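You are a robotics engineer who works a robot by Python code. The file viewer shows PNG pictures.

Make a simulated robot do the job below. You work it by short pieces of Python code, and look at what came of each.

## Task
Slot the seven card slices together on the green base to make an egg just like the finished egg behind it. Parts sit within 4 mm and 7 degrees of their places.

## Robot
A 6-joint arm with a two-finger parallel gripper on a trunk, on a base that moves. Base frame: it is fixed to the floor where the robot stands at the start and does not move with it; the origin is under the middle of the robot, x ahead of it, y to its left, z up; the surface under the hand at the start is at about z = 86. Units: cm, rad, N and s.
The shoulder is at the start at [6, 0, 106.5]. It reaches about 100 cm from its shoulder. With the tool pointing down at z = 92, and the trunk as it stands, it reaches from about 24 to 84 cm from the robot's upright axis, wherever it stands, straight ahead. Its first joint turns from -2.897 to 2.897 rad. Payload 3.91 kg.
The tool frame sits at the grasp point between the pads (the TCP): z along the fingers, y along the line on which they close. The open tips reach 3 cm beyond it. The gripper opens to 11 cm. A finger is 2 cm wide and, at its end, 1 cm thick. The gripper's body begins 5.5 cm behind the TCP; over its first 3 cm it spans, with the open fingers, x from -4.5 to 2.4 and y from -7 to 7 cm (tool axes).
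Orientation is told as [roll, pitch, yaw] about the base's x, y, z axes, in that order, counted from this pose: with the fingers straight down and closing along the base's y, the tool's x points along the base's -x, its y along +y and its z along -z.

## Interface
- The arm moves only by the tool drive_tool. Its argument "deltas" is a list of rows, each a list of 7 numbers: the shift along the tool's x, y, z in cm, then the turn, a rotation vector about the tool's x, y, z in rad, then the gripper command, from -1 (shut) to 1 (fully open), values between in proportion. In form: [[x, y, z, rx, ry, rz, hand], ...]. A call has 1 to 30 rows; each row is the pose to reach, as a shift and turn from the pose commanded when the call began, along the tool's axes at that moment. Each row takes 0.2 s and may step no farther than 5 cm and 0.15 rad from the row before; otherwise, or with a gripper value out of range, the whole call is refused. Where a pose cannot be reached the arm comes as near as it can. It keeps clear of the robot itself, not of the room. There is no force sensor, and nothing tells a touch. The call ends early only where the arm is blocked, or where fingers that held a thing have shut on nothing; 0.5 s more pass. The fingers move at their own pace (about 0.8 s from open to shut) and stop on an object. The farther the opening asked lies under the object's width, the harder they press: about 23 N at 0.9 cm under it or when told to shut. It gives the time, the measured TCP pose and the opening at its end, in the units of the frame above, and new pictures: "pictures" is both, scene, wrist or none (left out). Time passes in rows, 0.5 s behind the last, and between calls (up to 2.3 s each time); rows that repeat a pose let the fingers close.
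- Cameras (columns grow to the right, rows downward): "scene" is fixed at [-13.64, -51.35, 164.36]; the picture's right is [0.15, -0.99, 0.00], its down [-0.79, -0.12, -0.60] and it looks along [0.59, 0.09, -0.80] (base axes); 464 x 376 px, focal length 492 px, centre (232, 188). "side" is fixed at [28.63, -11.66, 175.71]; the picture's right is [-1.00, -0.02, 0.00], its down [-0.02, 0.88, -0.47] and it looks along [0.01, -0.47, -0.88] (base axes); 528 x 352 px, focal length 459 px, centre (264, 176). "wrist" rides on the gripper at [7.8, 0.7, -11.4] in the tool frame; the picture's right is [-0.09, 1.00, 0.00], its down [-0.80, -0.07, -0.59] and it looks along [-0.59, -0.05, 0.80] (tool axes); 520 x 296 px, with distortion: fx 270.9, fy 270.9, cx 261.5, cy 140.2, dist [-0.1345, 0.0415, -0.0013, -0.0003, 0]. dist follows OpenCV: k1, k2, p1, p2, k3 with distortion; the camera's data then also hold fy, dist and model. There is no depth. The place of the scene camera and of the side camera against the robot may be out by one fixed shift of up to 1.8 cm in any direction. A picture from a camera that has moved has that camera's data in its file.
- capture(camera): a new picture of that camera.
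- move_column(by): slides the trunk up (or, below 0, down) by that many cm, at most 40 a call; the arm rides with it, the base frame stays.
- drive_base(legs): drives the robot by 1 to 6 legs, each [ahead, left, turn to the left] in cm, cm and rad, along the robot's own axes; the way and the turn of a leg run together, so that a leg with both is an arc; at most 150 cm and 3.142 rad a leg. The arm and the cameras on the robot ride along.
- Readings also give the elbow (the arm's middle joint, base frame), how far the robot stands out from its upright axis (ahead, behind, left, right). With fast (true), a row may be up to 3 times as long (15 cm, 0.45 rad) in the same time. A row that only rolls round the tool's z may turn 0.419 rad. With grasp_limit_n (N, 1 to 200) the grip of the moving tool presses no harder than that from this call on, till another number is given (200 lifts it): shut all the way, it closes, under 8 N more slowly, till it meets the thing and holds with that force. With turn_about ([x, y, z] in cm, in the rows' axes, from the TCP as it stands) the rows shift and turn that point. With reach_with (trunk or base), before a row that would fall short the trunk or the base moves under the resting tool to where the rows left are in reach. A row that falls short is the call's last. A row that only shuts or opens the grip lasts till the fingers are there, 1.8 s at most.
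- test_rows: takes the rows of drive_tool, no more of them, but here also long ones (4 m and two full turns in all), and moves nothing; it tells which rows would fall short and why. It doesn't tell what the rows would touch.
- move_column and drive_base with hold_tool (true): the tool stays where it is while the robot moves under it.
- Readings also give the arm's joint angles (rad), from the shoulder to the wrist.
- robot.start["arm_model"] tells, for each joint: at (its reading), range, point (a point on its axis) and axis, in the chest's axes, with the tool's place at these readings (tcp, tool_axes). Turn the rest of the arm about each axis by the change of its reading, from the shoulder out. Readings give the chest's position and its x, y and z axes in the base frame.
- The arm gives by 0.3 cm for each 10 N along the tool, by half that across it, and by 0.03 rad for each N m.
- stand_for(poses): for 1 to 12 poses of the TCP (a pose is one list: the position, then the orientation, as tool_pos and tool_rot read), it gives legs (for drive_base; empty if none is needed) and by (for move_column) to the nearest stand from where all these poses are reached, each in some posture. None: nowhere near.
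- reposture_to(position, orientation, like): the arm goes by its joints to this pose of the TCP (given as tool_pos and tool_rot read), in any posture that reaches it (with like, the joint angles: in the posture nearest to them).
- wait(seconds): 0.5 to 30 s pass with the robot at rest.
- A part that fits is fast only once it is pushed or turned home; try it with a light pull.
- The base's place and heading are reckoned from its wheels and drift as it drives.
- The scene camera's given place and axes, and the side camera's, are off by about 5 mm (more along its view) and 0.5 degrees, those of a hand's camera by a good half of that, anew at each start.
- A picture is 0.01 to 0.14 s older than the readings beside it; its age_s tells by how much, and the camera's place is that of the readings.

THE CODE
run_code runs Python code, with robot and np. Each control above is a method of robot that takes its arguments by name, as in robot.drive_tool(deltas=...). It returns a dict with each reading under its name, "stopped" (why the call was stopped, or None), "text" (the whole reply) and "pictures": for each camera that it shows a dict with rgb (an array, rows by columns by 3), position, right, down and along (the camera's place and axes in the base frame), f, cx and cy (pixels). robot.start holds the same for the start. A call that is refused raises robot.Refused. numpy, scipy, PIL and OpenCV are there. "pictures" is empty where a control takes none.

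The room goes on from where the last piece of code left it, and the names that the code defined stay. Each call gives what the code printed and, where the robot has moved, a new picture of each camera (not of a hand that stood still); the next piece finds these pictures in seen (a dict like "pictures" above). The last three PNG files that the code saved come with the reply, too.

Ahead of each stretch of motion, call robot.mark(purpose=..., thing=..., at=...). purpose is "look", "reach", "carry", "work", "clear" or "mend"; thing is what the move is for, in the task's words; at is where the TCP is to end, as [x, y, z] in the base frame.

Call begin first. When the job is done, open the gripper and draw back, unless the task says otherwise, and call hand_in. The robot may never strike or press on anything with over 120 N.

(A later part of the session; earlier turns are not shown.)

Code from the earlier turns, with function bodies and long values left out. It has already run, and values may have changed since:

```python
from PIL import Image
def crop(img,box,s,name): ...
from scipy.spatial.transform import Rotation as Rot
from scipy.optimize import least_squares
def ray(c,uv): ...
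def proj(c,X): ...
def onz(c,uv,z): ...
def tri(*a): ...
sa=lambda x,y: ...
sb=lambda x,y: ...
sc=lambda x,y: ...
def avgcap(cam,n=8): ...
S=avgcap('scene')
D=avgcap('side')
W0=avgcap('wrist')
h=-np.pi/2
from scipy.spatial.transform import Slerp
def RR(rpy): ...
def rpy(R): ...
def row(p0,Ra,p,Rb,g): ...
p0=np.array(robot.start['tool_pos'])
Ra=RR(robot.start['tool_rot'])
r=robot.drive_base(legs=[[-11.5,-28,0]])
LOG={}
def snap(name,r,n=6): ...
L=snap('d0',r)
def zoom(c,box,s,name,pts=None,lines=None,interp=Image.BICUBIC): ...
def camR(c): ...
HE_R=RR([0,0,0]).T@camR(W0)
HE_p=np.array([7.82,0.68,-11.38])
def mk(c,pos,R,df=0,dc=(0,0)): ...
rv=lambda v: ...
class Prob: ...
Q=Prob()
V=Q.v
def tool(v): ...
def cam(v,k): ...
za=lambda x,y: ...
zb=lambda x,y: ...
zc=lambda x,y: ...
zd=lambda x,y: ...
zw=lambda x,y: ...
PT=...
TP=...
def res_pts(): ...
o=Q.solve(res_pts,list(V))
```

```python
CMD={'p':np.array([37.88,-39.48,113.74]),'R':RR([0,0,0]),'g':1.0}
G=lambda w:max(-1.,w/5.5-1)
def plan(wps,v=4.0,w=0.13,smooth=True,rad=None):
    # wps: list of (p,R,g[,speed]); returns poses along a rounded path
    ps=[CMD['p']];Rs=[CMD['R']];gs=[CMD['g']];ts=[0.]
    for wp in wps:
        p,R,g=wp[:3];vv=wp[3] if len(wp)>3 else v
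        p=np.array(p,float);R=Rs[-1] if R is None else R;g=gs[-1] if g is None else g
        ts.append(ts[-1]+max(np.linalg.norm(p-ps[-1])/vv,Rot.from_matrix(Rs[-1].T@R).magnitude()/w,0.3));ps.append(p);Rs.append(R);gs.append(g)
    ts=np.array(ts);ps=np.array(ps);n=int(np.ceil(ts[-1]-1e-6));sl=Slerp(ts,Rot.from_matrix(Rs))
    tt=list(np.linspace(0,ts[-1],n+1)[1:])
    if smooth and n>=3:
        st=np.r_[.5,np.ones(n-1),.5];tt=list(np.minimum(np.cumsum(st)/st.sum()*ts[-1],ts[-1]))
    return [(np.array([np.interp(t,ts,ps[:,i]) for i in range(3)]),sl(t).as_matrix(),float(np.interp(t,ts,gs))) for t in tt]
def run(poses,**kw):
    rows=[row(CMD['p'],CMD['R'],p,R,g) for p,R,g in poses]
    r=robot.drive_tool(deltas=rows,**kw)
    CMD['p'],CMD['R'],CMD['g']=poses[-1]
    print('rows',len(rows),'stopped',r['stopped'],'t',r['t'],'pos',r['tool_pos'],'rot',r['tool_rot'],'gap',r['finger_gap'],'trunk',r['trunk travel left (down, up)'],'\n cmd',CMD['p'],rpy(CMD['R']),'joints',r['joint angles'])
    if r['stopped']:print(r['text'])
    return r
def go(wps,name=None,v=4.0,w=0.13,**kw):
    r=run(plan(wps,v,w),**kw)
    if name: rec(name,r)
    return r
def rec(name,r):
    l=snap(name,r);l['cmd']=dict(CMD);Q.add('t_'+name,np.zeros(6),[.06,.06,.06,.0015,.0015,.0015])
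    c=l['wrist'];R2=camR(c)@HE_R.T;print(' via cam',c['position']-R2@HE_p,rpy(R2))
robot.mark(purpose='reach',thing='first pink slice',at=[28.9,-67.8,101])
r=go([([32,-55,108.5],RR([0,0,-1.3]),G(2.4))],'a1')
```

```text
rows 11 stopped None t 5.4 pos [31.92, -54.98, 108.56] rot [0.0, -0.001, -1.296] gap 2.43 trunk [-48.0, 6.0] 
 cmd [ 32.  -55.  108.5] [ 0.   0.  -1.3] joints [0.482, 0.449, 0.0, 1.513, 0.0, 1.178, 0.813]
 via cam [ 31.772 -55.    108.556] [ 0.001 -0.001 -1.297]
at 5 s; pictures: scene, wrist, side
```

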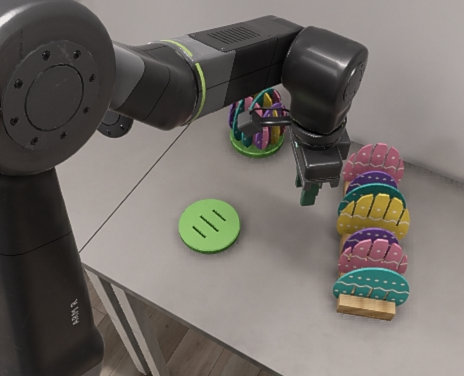

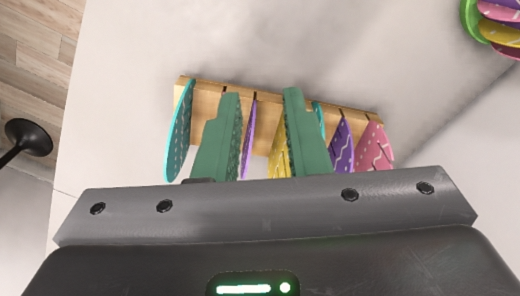

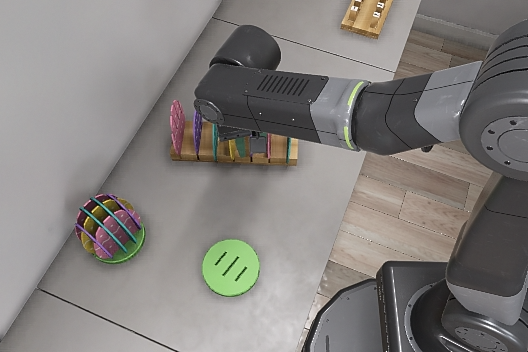

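```python
c=cam('a1','wrist')
zoom(c,(155,60,405,190),6,'a.png',pts=proj(c,[V['X'+n] for n in PT]))
c=cam('a1','scene');p,R=tool('a1')
tp=np.array([p+R@[x,y,3] for x in(-.95,.95) for y in(-1.2,1.2,-2.1,2.1)])
zoom(c,(280,130,425,325),6,'b.png',pts=proj(c,tp))
```

```text
at 5 s; pictures: a.png, b.png
```

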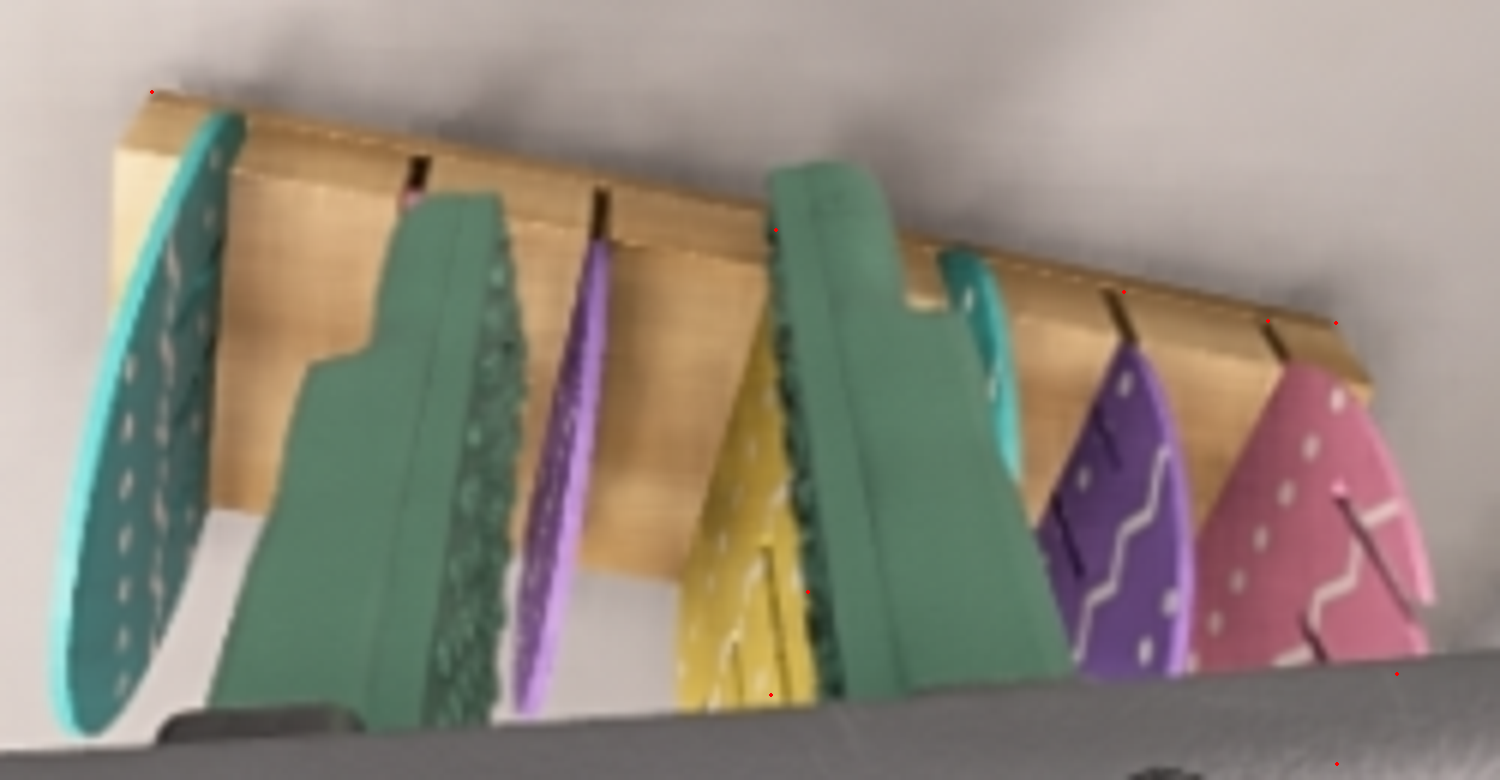

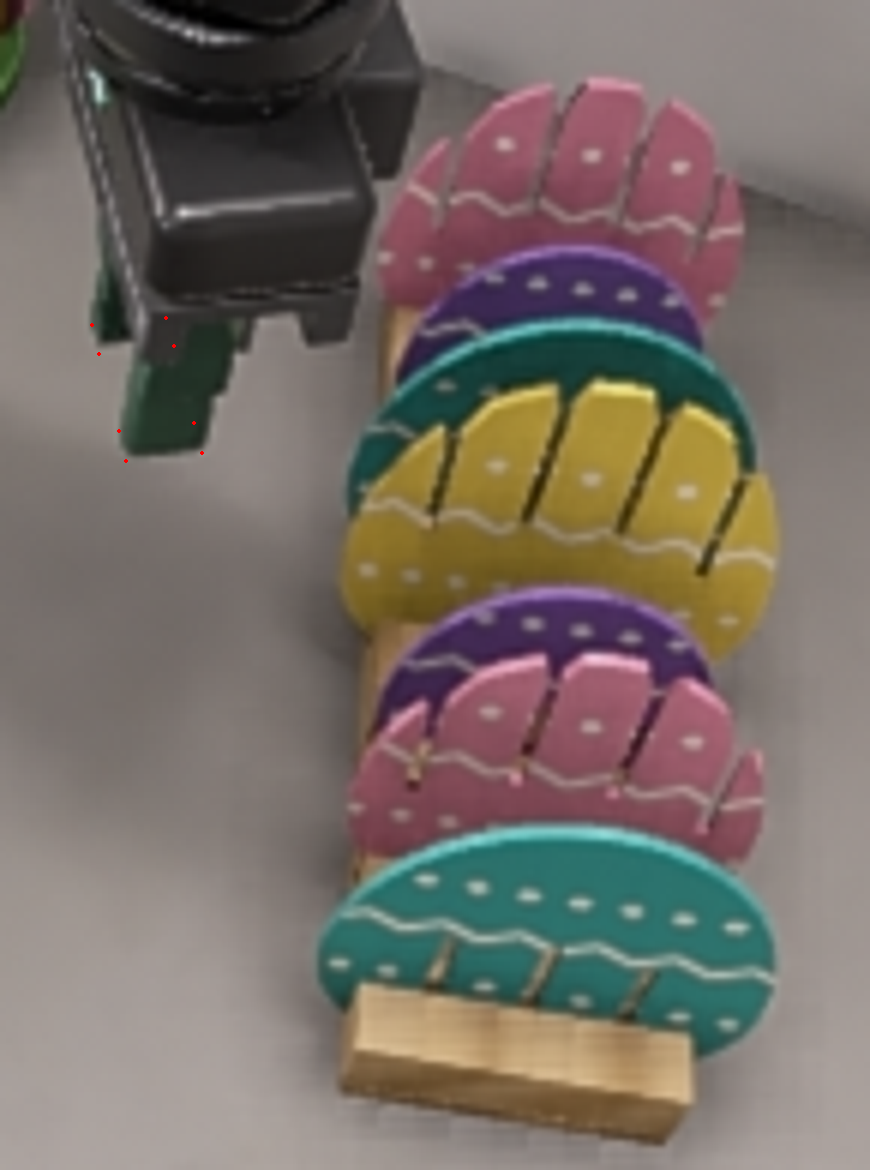

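```python
z1=lambda x,y:(155+x/6,60+y/6); z2=lambda x,y:(280+x/6,130+y/6)
def addpt(n,obs):
    PT.setdefault(n,[]).extend(obs)
    if 'X'+n not in V: Q.add('X'+n,tri(*[(cam(v,k),uv) for v,k,uv in PT[n]])[0])
addpt('rackNLb',[('a1','wrist',z1(153,91))]);addpt('rackFLb',[('a1','wrist',z1(1335,322))])
addpt('rs1',[('a1','wrist',z1(1264,324))]);addpt('rs2',[('a1','wrist',z1(1110,289))])
addpt('rs5',[('a1','wrist',z1(602,189)),('s0','side',zd(824,647))])
addpt('rs6',[('a1','wrist',z1(422,156)),('s0','side',zd(983,655))])
addpt('rackNLt',[('a1','wrist',z1(116,148)),('s0','side',zd(1239,623)),('s0','scene',sb(132,1055))])
addpt('rackNRt',[('s0','side',zd(1243,317)),('s0','scene',sb(486,1103))])
addpt('rackFLt',[('a1','wrist',z1(1373,388)),('s0','side',zd(92,572)),('d0','wrist',za(536,551))])
addpt('pl1',[('a1','wrist',z1(1338,399)),('s0','scene',z2(385,258)),('d0','wrist',za(493,534))])
addpt('pl2',[('a1','wrist',z1(1311,446)),('s0','scene',z2(425,263)),('d0','wrist',za(459,536))])
addpt('pl3',[('a1','wrist',z1(1286,492)),('d0','wrist',za(427,538))])
addpt('pl4',[('a1','wrist',z1(1261,537)),('d0','wrist',za(394,541))])
addpt('pl5',[('a1','wrist',z1(1238,580)),('d0','wrist',za(362,543))])
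addpt('pl6',[('a1','wrist',z1(1216,622)),('d0','wrist',za(331,545))])
o=Q.solve(res_pts,list(V));print(o.cost,len(o.fun),len(o.x))
for n in V:print(n,V[n],Q.sd[n])
def onplane(c,uv,p,n):
    o,d=ray(c,uv);return o+d*((np.array(p)-o)@n)/(d@n)
cs=cam('s0','scene');cd=cam('s0','side')
n=V['XrackFLt']-V['XrackNLt'];print(np.degrees(np.arctan2(n[1],n[0])));n[2]=0;n/=np.linalg.norm(n)
for uv in [(570,656),(648,661),(591,726),(489,712),(692,742)]:
    X=onplane(cs,z2(*uv),[29.0,-68,0],n);print(X,(proj(cd,X)-[160,90])*9)
```

```text
43.602581533424875 241 150
shift [0.559 0.054 1.124] [0.48  0.424 0.555]
c_scene [ 0.308 -0.335  0.373 -0.002 -0.009  0.001] [0.407 0.423 0.54  0.003 0.003 0.002]
c_side [ 0.295  0.183 -0.574  0.002  0.001 -0.003] [0.427 0.432 0.549 0.005 0.005 0.003]
c_wrist [ 0.024 -0.119  0.382 -0.001 -0.002  0.006] [0.029 0.058 0.065 0.003 0.002 0.002]
t_s0 [-0.148  0.002 -0.024  0.001 -0.     0.004] [0.176 0.225 0.058 0.002 0.002 0.005]
t_d0 [-0.005  0.002 -0.027  0.     0.     0.   ] [0.054 0.055 0.053 0.001 0.001 0.001]
XfL [ 39.146 -39.028  87.227] [0.126 0.077 0.329]
XfR [ 37.049 -41.859  87.377] [0.111 0.078 0.323]
XmL [ 37.392 -36.885  87.342] [0.116 0.078 0.325]
XmR [ 34.612 -40.939  87.283] [0.122 0.089 0.327]
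XnL [ 34.914 -35.956  87.231] [0.127 0.093 0.331]
XnR [ 32.867 -38.828  87.381] [0.118 0.089 0.326]
Xpd1 [ 48.78  -65.604  97.134] [0.191 0.222 0.257]
Xpd2 [ 48.734 -68.196  97.108] [0.19  0.239 0.254]
Xpd3 [ 48.633 -70.756  97.125] [0.189 0.257 0.252]
Xyd1 [ 36.822 -65.372  97.416] [0.106 0.204 0.232]
Xyd2 [ 36.747 -67.932  97.453] [0.108 0.221 0.231]
XrackFLb [ 51.176 -64.213  85.585] [0.252 0.273 0.428]
Xrs1 [ 49.145 -64.352  86.019] [0.238 0.28  0.438]
Xrs2 [ 44.981 -64.057  86.413] [0.209 0.296 0.475]
Xrs4 [ 37.024 -65.025  84.329] [0.216 0.808 1.281]
XrackNLb [ 22.518 -63.121  86.229] [0.107 0.174 0.295]
Xflower [63.65  -2.26  88.693] [0.351 0.324 0.346]
Xseam [ 74.59  -33.802  85.228] [0.467 0.15  0.461]
Tscr1 [ 2.149 -4.607 -6.19 ] [0.082 0.053 0.082]
Tscr2 [ 2.134 -2.537 -6.188] [0.099 0.04  0.096]
Tscr3 [ 2.13   2.529 -6.189] [0.101 0.039 0.098]
Tscr4 [ 2.143  4.607 -6.196] [0.083 0.052 0.083]
TtipP [0.94  5.512 2.971] [0.038 0.025 0.058]
TtipP2 [-0.918  5.514  3.021] [0.04  0.025 0.057]
TtipM [ 0.928 -5.496  2.988] [0.038 0.026 0.058]
TtipM2 [-0.947 -5.497  3.01 ] [0.039 0.026 0.057]
t_a1 [ 0.007 -0.002  0.048  0.    -0.001 -0.001] [0.055 0.056 0.056 0.001 0.001 0.001]
Xrs5 [ 32.681 -63.477  86.847] [0.126 0.744 1.432]
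Xrs6 [ 28.7   -62.801  87.963] [0.103 0.606 1.182]
XrackNLt [ 22.455 -62.993  89.213] [0.104 0.171 0.271]
XrackNRt [ 22.305 -72.195  89.368] [0.135 0.247 0.337]
XrackFLt [ 51.182 -64.328  88.401] [0.243 0.261 0.382]
Xpl1 [ 48.257 -62.926  91.936] [0.197 0.205 0.306]
Xpl2 [ 48.209 -64.175  91.927] [0.195 0.214 0.304]
Xpl3 [ 48.071 -65.269  92.1  ] [0.318 0.381 0.518]
Xpl4 [ 48.191 -66.721  91.848] [0.337 0.427 0.548]
Xpl5 [ 48.257 -68.1    91.685] [0.354 0.474 0.578]
Xpl6 [ 48.412 -69.607  91.385] [0.377 0.53  0.614]
-2.6612709573799145
[ 29.065 -66.604 100.117] [[980.002 241.757]]
[ 28.978 -68.464 100.487] [[985.601 165.995]]
[ 29.007 -67.848  96.947] [[981.881 277.613]]
[ 29.129 -65.234  96.781] [[974.359 373.688]]
[ 28.887 -70.432  97.006] [[989.092 187.388]]
at 5 s; pictures: none, as the robot has not moved
```

```python
r=go([([29.05,-67.6,104.5],RR([0,0,h-0.04]),None)],'a2')
c=cam('a2','wrist');zoom(c,(130,0,430,190),5,'a.png',pts=proj(c,[V['X'+n] for n in PT]))
```

```text
rows 5 stopped None t 6.9 pos [28.99, -67.59, 104.54] rot [0.0, 0.003, -1.615] gap 2.43 trunk [-48.0, 6.0] 
 cmd [ 29.05 -67.6  104.5 ] [ 0.     0.    -1.611] joints [0.731, 0.625, 0.0, 1.365, 0.002, 1.154, 0.881]
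 via cam [ 28.803 -67.669 104.532] [ 0.001  0.002 -1.614]
at 7 s; pictures: scene, wrist, side, a.png
```

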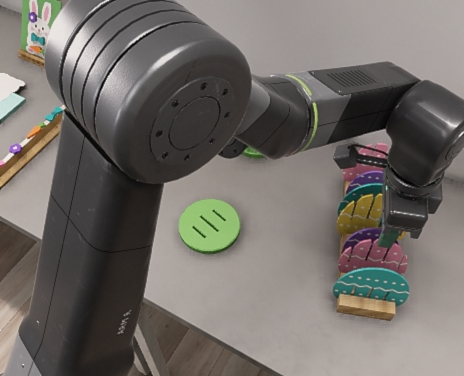

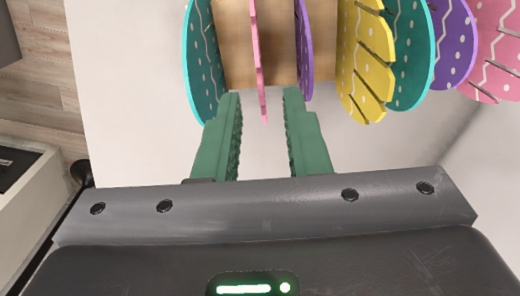

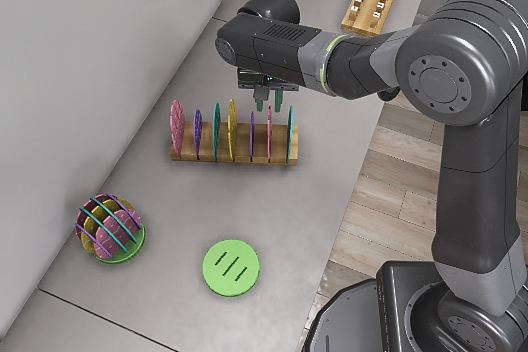

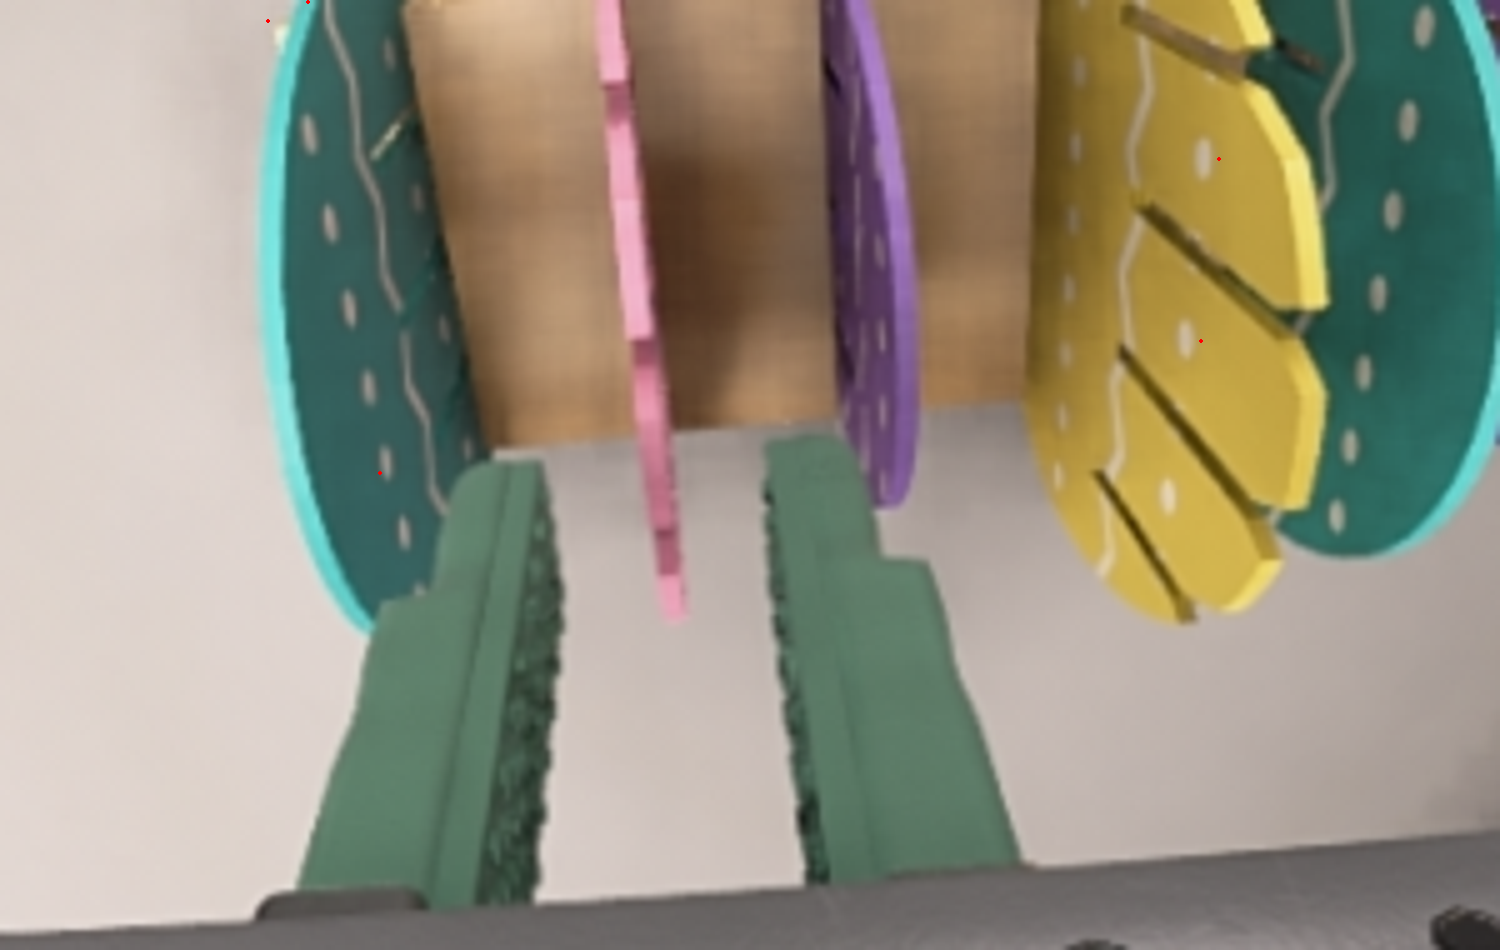

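```python
c=cam('a2','wrist');zoom(c,(325,0,520,135),8,'a.png',pts=proj(c,[V['X'+n] for n in PT]))
c=cam('a2','side');p,R=tool('a2')
tp=np.array([p+R@[x,y,3] for x in(-.95,.95) for y in(-1.2,1.2,-2.1,2.1)]+[p+R@V['Tscr%d'%i] for i in(1,2,3,4)])
zoom(c,(225,55,310,170),10,'b.png',pts=proj(c,tp))
zoom(S,(325,175,420,325),9,'c.png')
```

```text
at 7 s; pictures: a.png, b.png, c.png
```

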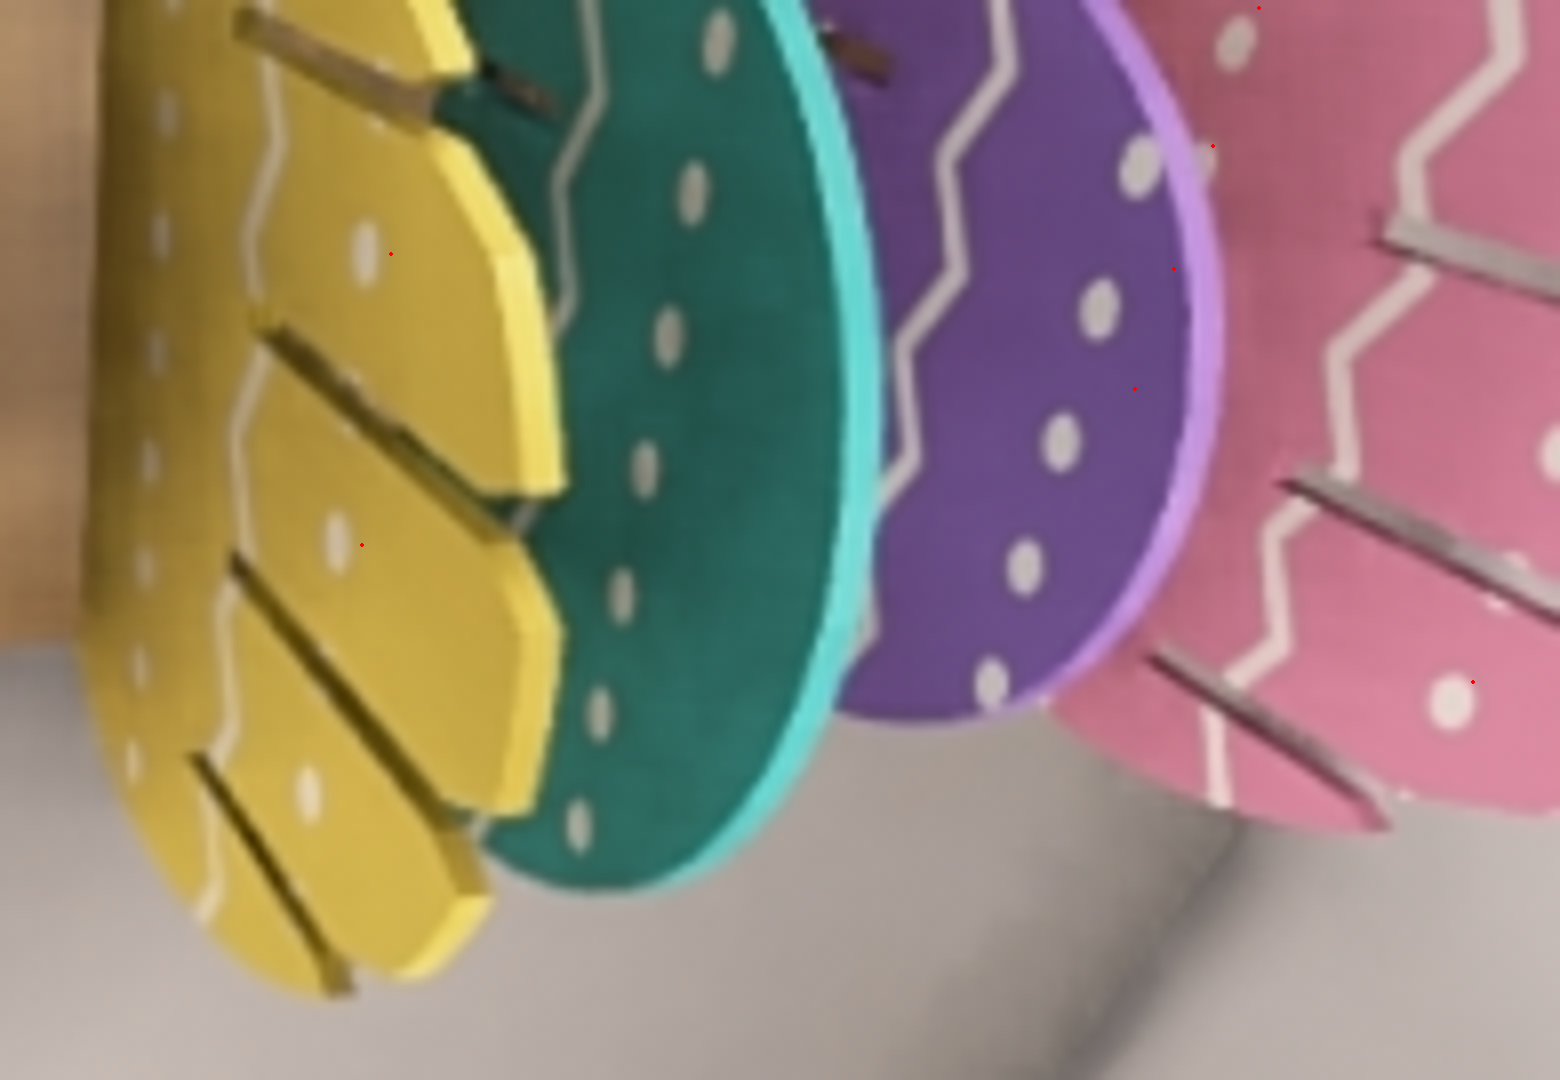

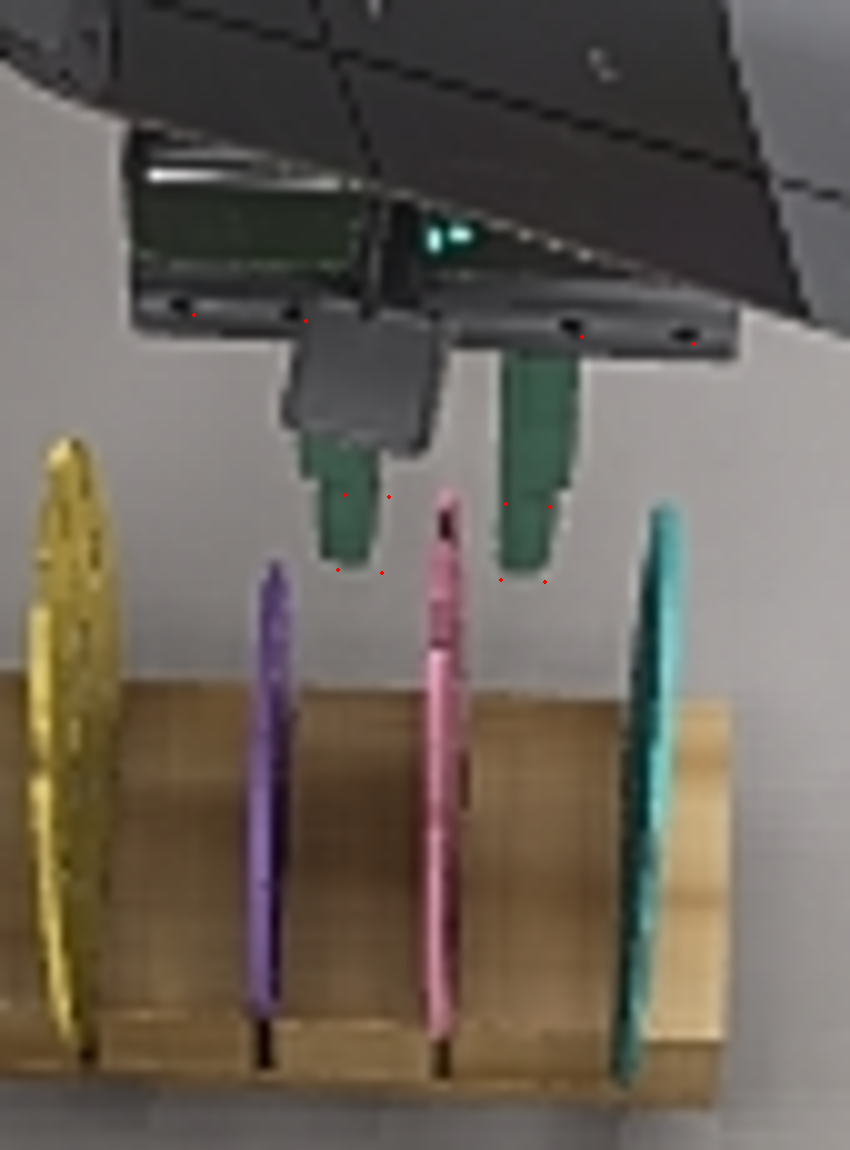

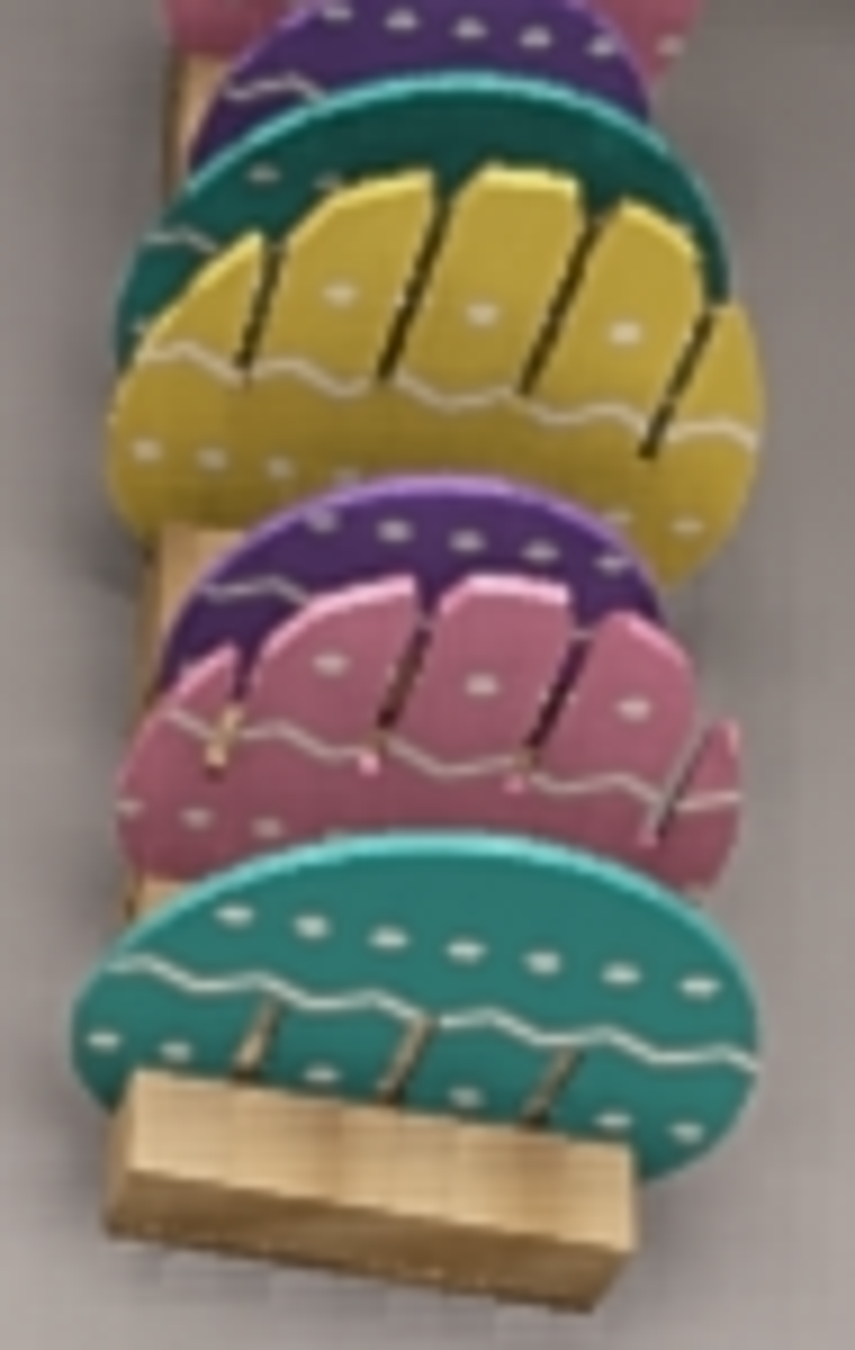

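```python
from scipy.ndimage import map_coordinates,gaussian_filter
def luma(c): return c['img']@np.array([.299,.587,.114])
def blob(c,uv,r=2.5,sign=1):
    Y=sign*luma(c);u,v=uv
    for it in range(6):
        g=np.arange(-r-1,r+1.01,.25);gx,gy=np.meshgrid(g,g);rr=np.hypot(gx,gy)
        a=map_coordinates(Y,[v+gy-.5,u+gx-.5],order=3,mode='nearest')
        bg=np.median(a[(rr>r)&(rr<r+1)]);pk=a[rr<r*.7].max();w=np.clip(a-(bg+.35*(pk-bg)),0,None)*(rr<r)
        u+=(w*gx).sum()/w.sum();v+=(w*gy).sum()/w.sum()
    if np.hypot(u-uv[0],v-uv[1])>1.0: return tuple(uv)
    return (u,v)
def B(v,k,uv,r=None,sign=1): return (v,k,blob(LOG[v][k],uv,r or (5 if k=='wrist' else 2.8),sign))
z3=lambda x,y:(325+x/8,y/8); z4=lambda x,y:(225+x/10,55+y/10); z5=lambda x,y:(325+x/9,175+y/9); z6=lambda x,y:(130+x/5,y/5)
for n in list(PT):
    if n[:2] in('pd','yd','pl'): PT[n]=[B(v,k,uv,2.8) for v,k,uv in PT[n]]
addpt('yd1',[B('a2','wrist',z3(366,254))]);addpt('yd2',[B('a2','wrist',z3(338,543))]);addpt('yd3',[B('a2','wrist',z3(309,794)),B('s0','scene',z5(625,332))])
addpt('pd3',[B('a2','wrist',z3(1451,701))]);addpt('pl3',[B('a2','wrist',z3(1236,43))])
for i,(a,b) in enumerate([((309,135),(234,914)),((330,223),(312,926)),((349,308),(389,938)),((368,387),(465,950)),((386,462),(543,962)),((404,532),(621,974))]):
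    addpt('tn%d'%i,[B('a2','wrist',z6(*a)),B('s0','scene',z5(*b))])
for i,(a,b,cc_) in enumerate([((1100,309),(402,20),(268,506)),((1061,441),(469,29),(230,509)),((1025,567),(536,37),(191,513))]):
    addpt('uf%d'%i,[B('a2','wrist',z3(*a)),B('s0','scene',z5(*b)),B('d0','wrist',za(*cc_),2.8)])
for i,(a,b) in enumerate([((718,42),(277,362)),((693,193),(236,367)),((668,336),(197,371)),((646,469),(157,375)),((622,596),(116,379)),((600,715),(74,383)),((579,827),(32,387))]):
    addpt('tf%d'%i,[B('a2','wrist',z3(*a)),B('d0','wrist',za(*b),2.8)]+([B('s0','scene',z5(263,174))] if i==0 else []))
for n,uv in [('scr4',(181,305)),('scr2',(571,327)),('scr1',(684,334))]: TP[n][1].append(B('a2','side',z4(*uv),1.8,-1))
o=Q.solve(res_pts,list(V));print(o.cost,len(o.fun),len(o.x))
for n in V:print(n,V[n],Q.sd[n])
def showres(th=.6):
    for n,ob in PT.items():
        for v,k,uv in ob:
            e=proj(cam(v,k),V['X'+n])[0]-uv
            if np.abs(e).max()>th:print(n,v,k,e)
    for n,(x,ob) in TP.items():
        for v,k,uv in ob:
            p,Rt=tool(v);e=proj(cam(v,k),p+Rt@V['T'+n])[0]-uv
            if np.abs(e).max()>th:print(n,v,k,e)
showres()
```

```text
62.396514082066275 337 207
shift [0.513 0.358 1.021] [0.422 0.403 0.491]
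c_scene [ 0.323 -0.432  0.19  -0.003 -0.005  0.004] [0.389 0.392 0.489 0.003 0.002 0.002]
c_side [ 0.338  0.301 -0.349  0.006  0.002  0.001] [0.398 0.396 0.499 0.004 0.003 0.002]
c_wrist [ 0.045 -0.104  0.379 -0.    -0.004  0.006] [0.025 0.051 0.064 0.002 0.002 0.002]
t_s0 [-0.128 -0.053 -0.019  0.001 -0.     0.002] [0.166 0.179 0.058 0.002 0.002 0.005]
t_d0 [-0.023  0.018 -0.03  -0.    -0.    -0.   ] [0.051 0.054 0.052 0.001 0.001 0.001]
XfL [ 39.114 -39.057  87.17 ] [0.108 0.071 0.251]
XfR [ 37.014 -41.887  87.308] [0.096 0.068 0.243]
XmL [ 37.363 -36.908  87.29 ] [0.102 0.073 0.247]
XmR [ 34.574 -40.95   87.218] [0.113 0.082 0.25 ]
XnL [ 34.889 -35.967  87.178] [0.118 0.088 0.255]
XnR [ 32.837 -38.83   87.317] [0.111 0.084 0.25 ]
Xpd1 [ 48.769 -65.722  97.022] [0.141 0.142 0.189]
Xpd2 [ 48.684 -68.326  97.035] [0.138 0.15  0.185]
Xpd3 [ 48.621 -70.985  96.99 ] [0.136 0.141 0.163]
Xyd1 [ 36.669 -65.352  97.412] [0.069 0.101 0.156]
Xyd2 [ 36.592 -67.924  97.425] [0.072 0.118 0.161]
XrackFLb [ 51.031 -64.209  85.685] [0.206 0.22  0.366]
Xrs1 [ 49.    -64.336  86.13 ] [0.196 0.229 0.378]
Xrs2 [ 44.84  -64.016  86.554] [0.176 0.249 0.419]
Xrs4 [ 36.867 -64.768  84.803] [0.207 0.815 1.29 ]
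XrackNLb [ 22.409 -63.139  86.124] [0.076 0.103 0.207]
Xflower [63.629 -2.414 88.706] [0.3   0.27  0.292]
Xseam [ 74.531 -33.986  85.188] [0.318 0.135 0.357]
Tscr1 [ 2.135 -4.614 -6.189] [0.071 0.041 0.076]
Tscr2 [ 2.116 -2.54  -6.184] [0.089 0.035 0.09 ]
Tscr3 [ 2.113  2.537 -6.185] [0.091 0.034 0.091]
Tscr4 [ 2.13   4.616 -6.195] [0.072 0.041 0.077]
TtipP [0.938 5.509 2.976] [0.038 0.025 0.058]
TtipP2 [-0.92   5.509  3.027] [0.04  0.025 0.057]
TtipM [ 0.934 -5.501  2.982] [0.037 0.026 0.058]
TtipM2 [-0.94  -5.503  3.005] [0.039 0.026 0.057]
t_a1 [-0.022 -0.019  0.05  -0.    -0.001 -0.002] [0.049 0.049 0.053 0.001 0.001 0.001]
Xrs5 [ 32.599 -63.53   86.742] [0.111 0.695 1.345]
Xrs6 [ 28.597 -63.001  87.55 ] [0.088 0.562 1.098]
XrackNLt [ 22.348 -63.007  89.118] [0.072 0.101 0.192]
XrackNRt [ 22.173 -72.228  89.219] [0.109 0.147 0.259]
XrackFLt [ 51.035 -64.318  88.497] [0.197 0.21  0.326]
Xpl1 [ 48.217 -63.017  91.873] [0.147 0.135 0.225]
Xpl2 [ 48.201 -64.299  91.819] [0.145 0.14  0.222]
Xpl3 [ 48.261 -65.653  91.664] [0.127 0.119 0.182]
Xpl4 [ 48.138 -66.806  91.824] [0.305 0.391 0.507]
Xpl5 [ 48.19  -68.171  91.68 ] [0.321 0.435 0.535]
Xpl6 [ 48.39  -69.773  91.264] [0.344 0.491 0.573]
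t_a2 [ 0.046  0.001 -0.004  0.001  0.001  0.001] [0.049 0.054 0.053 0.001 0.001 0.001]
Xyd3 [ 36.601 -70.595  97.096] [0.095 0.144 0.21 ]
Xtn0 [ 24.452 -63.861  95.542] [0.067 0.084 0.157]
Xtn1 [ 24.419 -65.161  95.534] [0.068 0.09  0.157]
Xtn2 [ 24.377 -66.498  95.539] [0.069 0.096 0.156]
Xtn3 [ 24.348 -67.8    95.562] [0.07  0.102 0.155]
Xtn4 [ 24.306 -69.116  95.579] [0.072 0.108 0.154]
Xtn5 [ 24.277 -70.435  95.567] [0.073 0.113 0.153]
Xuf0 [ 44.444 -66.966  95.823] [0.11  0.116 0.166]
Xuf1 [ 44.391 -68.26   95.844] [0.112 0.124 0.169]
Xuf2 [ 44.358 -69.559  95.831] [0.114 0.132 0.171]
Xtf0 [ 40.249 -64.233  95.812] [0.084 0.097 0.161]
Xtf1 [ 40.21  -65.529  95.814] [0.087 0.106 0.168]
Xtf2 [ 40.189 -66.87   95.759] [0.09  0.117 0.173]
Xtf3 [ 40.122 -68.109  95.845] [0.093 0.127 0.178]
Xtf4 [ 40.16  -69.526  95.667] [0.097 0.141 0.186]
Xtf5 [ 40.034 -70.728  95.843] [0.1   0.154 0.191]
Xtf6 [ 39.992 -72.04   95.844] [0.104 0.171 0.199]
yd1 s0 scene [-0.034 -0.622]
yd1 d0 wrist [ 0.269 -1.191]
yd2 s0 scene [-0.171 -0.616]
yd2 d0 wrist [ 0.352 -1.263]
rs2 d0 wrist [ 0.136 -0.665]
rackNLt a1 wrist [-0.321 -0.86 ]
rackNLt s0 scene [ 1.319 -0.662]
at 7 s; pictures: none, as the robot has not moved
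```

```python
for n in('yd1','yd2'):PT[n]=[o for o in PT[n] if o[0]!='d0']
PT['rackNLt']=[o for o in PT['rackNLt'] if o[1]!='scene']+[('s0','scene',z5(112,1168))]
o=Q.solve(res_pts,list(V));print(o.cost,V['c_wrist'],V['Xyd1'],V['Xyd2'],V['Xyd3']);showres()
cw=cam('a2','wrist');cs=cam('s0','scene');cd=cam('s0','side')
for uv,z in [((613,80),97.3),((637,335),99.5),((652,430),99.8),((662,525),99.7),((676,612),99.4)]: print(onz(cw,z6(*uv),z))
n=np.array([np.cos(.03),-np.sin(.03),0])
for uv in [(331,662),(481,685),(634,708)]:print(onplane(cs,blob(S,z5(*uv)),[28.75,-67.9,0],n))
for uv in [(472,585),(565,597)]:print(onplane(cs,z5(*uv),[28.85,-67.9,0],n))
print(onz(cam('a1','wrist'),z1(414,195),89.05),onz(cd,zd(983,612),89.05),tool('a2')[0],rpy(tool('a2')[1]))
for v in('s0','d0','a1'):print(blob(LOG[v]['scene'],z5(481,314)),blob(LOG[v]['scene'],z5(481,685)))
```

```text
36.673198658320324 [ 0.028 -0.084  0.39   0.001 -0.003  0.005] [ 36.767 -65.436  97.017] [ 36.682 -68.045  97.038] [ 36.631 -70.648  96.981]
rs1 d0 wrist [-0.62   0.306]
rs2 d0 wrist [ 0.118 -0.69 ]
rackNLt a1 wrist [-0.262 -0.665]
rackNLt s0 scene [ 0.919 -0.428]
[ 28.979 -63.432  97.3  ]
[ 28.937 -66.057  99.5  ]
[ 28.964 -67.217  99.8  ]
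[ 28.899 -68.642  99.7  ]
[ 28.886 -70.214  99.4  ]
[ 28.829 -65.255  96.93 ]
[ 28.751 -67.879  96.949]
[ 28.672 -70.499  96.971]
[ 28.876 -67.022  99.975]
[ 28.83  -68.563 100.035]
[ 28.619 -63.187  89.05 ] [ 28.71  -63.272  89.05 ] [ 29.013 -67.58  104.539] [-0.     0.003 -1.614]
(np.float64(378.64801603024523), np.float64(209.8087957470337)) (np.float64(378.58248560007974), np.float64(251.16797325465026))
(np.float64(378.64014392583664), np.float64(209.82497726448196)) (np.float64(378.57833318557414), np.float64(251.16630534963355))
(np.float64(378.6514296162744), np.float64(209.81526777792965)) (np.float64(378.58214474784944), np.float64(251.1685915105911))
at 7 s; pictures: none, as the robot has not moved
```

```python
Ry=lambda y:RR([0,0,y])
robot.mark(purpose='reach',thing='first pink slice',at=[28.55,-67.87,99.9])
ps=plan([([28.55,-67.87,99.9],Ry(-1.598),None)],v=2.0)
ps.append((ps[-1][0],ps[-1][1],-1.))
r=run(ps);rec('g1',r)
zoom(LOG['g1']['wrist'],(130,0,430,190),5,'a.png')
```

```text
rows 5 stopped None t 8.7 pos [28.48, -67.91, 99.86] rot [-0.002, 0.005, -1.597] gap 0.25 trunk [-48.0, 6.0] 
 cmd [ 28.55 -67.87  99.9 ] [ 0.     0.    -1.598] joints [0.742, 0.688, 0.0, 1.414, 0.002, 1.045, 0.852]
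 via cam [ 28.335 -67.888  99.8  ] [-0.002  0.005 -1.597]
at 9 s; pictures: scene, wrist, side, a.png
```

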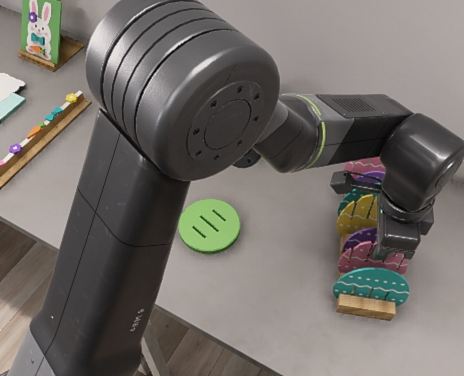

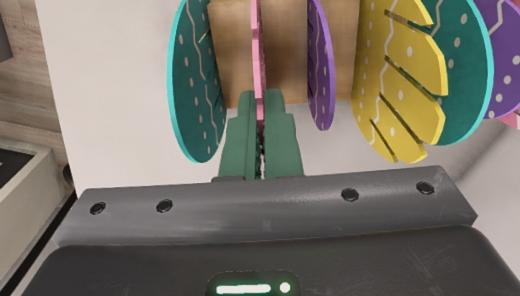

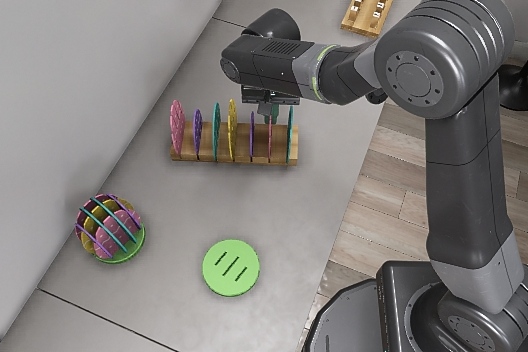

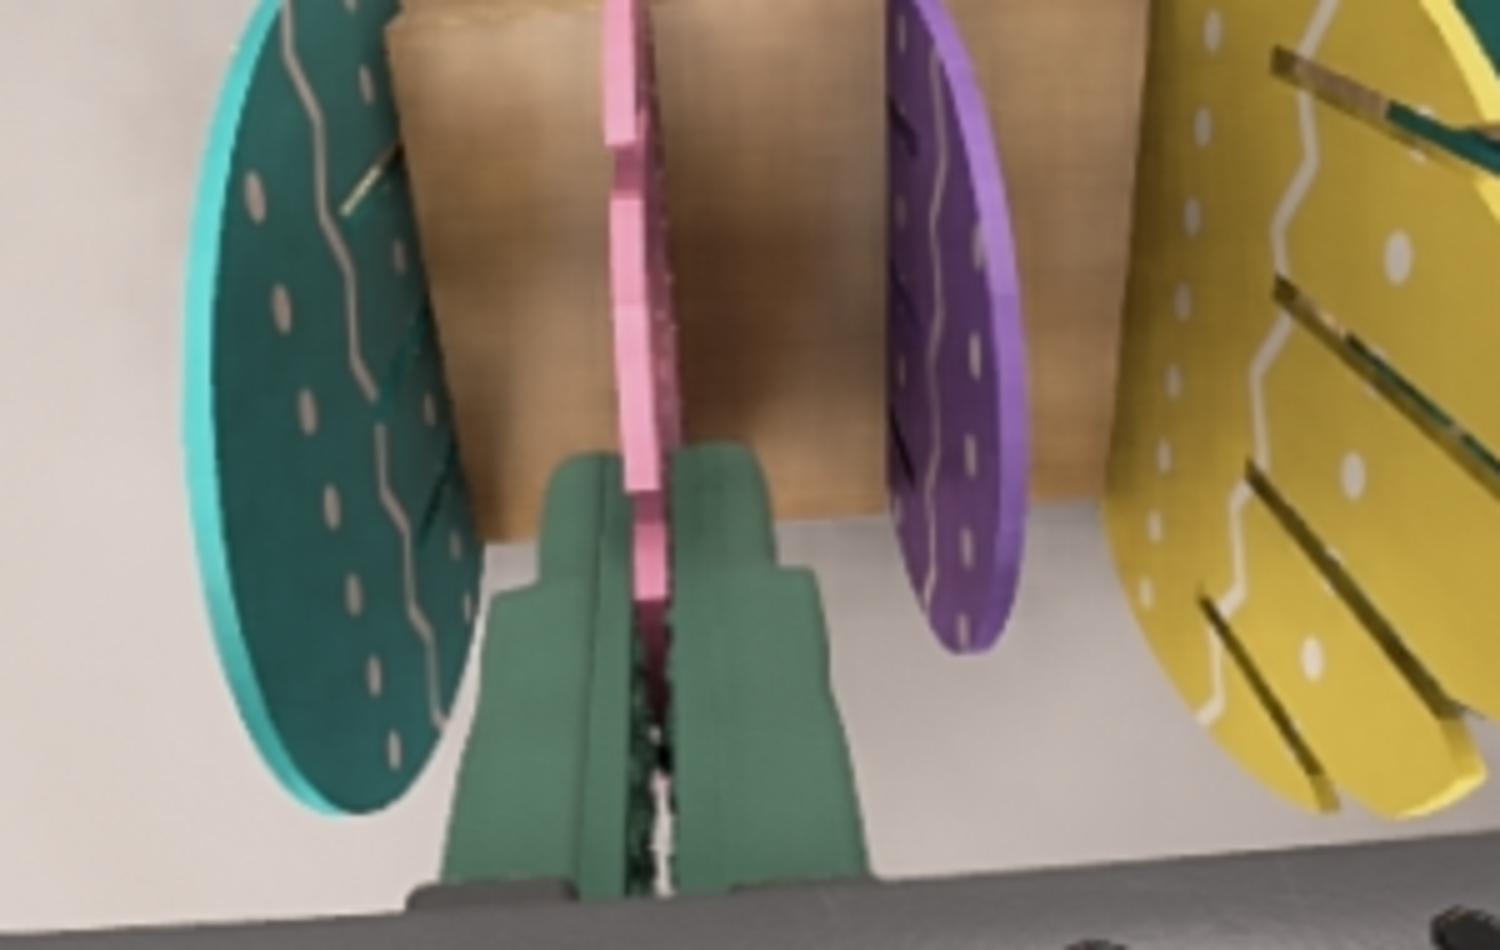

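```python
robot.mark(purpose='carry',thing='first pink slice',at=[38.07,-40.47,99.6])
r=go([([28.55,-67.87,103.6],None,None,2.0),([31.2,-51,103.6],Ry(-1.68),None)],'c1')
zoom(LOG['c1']['scene'],(240,165,340,280),10,'a.png')
zoom(LOG['c1']['side'],(210,130,300,230),10,'b.png')
zoom(LOG['c1']['wrist'],(130,0,430,190),5,'c.png')
```

```text
rows 8 stopped None t 10.8 pos [31.09, -50.84, 103.72] rot [-0.003, 0.002, -1.678] gap 0.25 trunk [-48.0, 6.0] 
 cmd [ 31.2 -51.  103.6] [ 0.    0.   -1.68] joints [0.408, 0.459, 0.0, 1.663, 0.002, 1.023, 1.267]
 via cam [ 31.051 -50.867 103.699] [-0.001  0.001 -1.676]
at 11 s; pictures: scene, wrist, side, a.png, b.png, c.png
```

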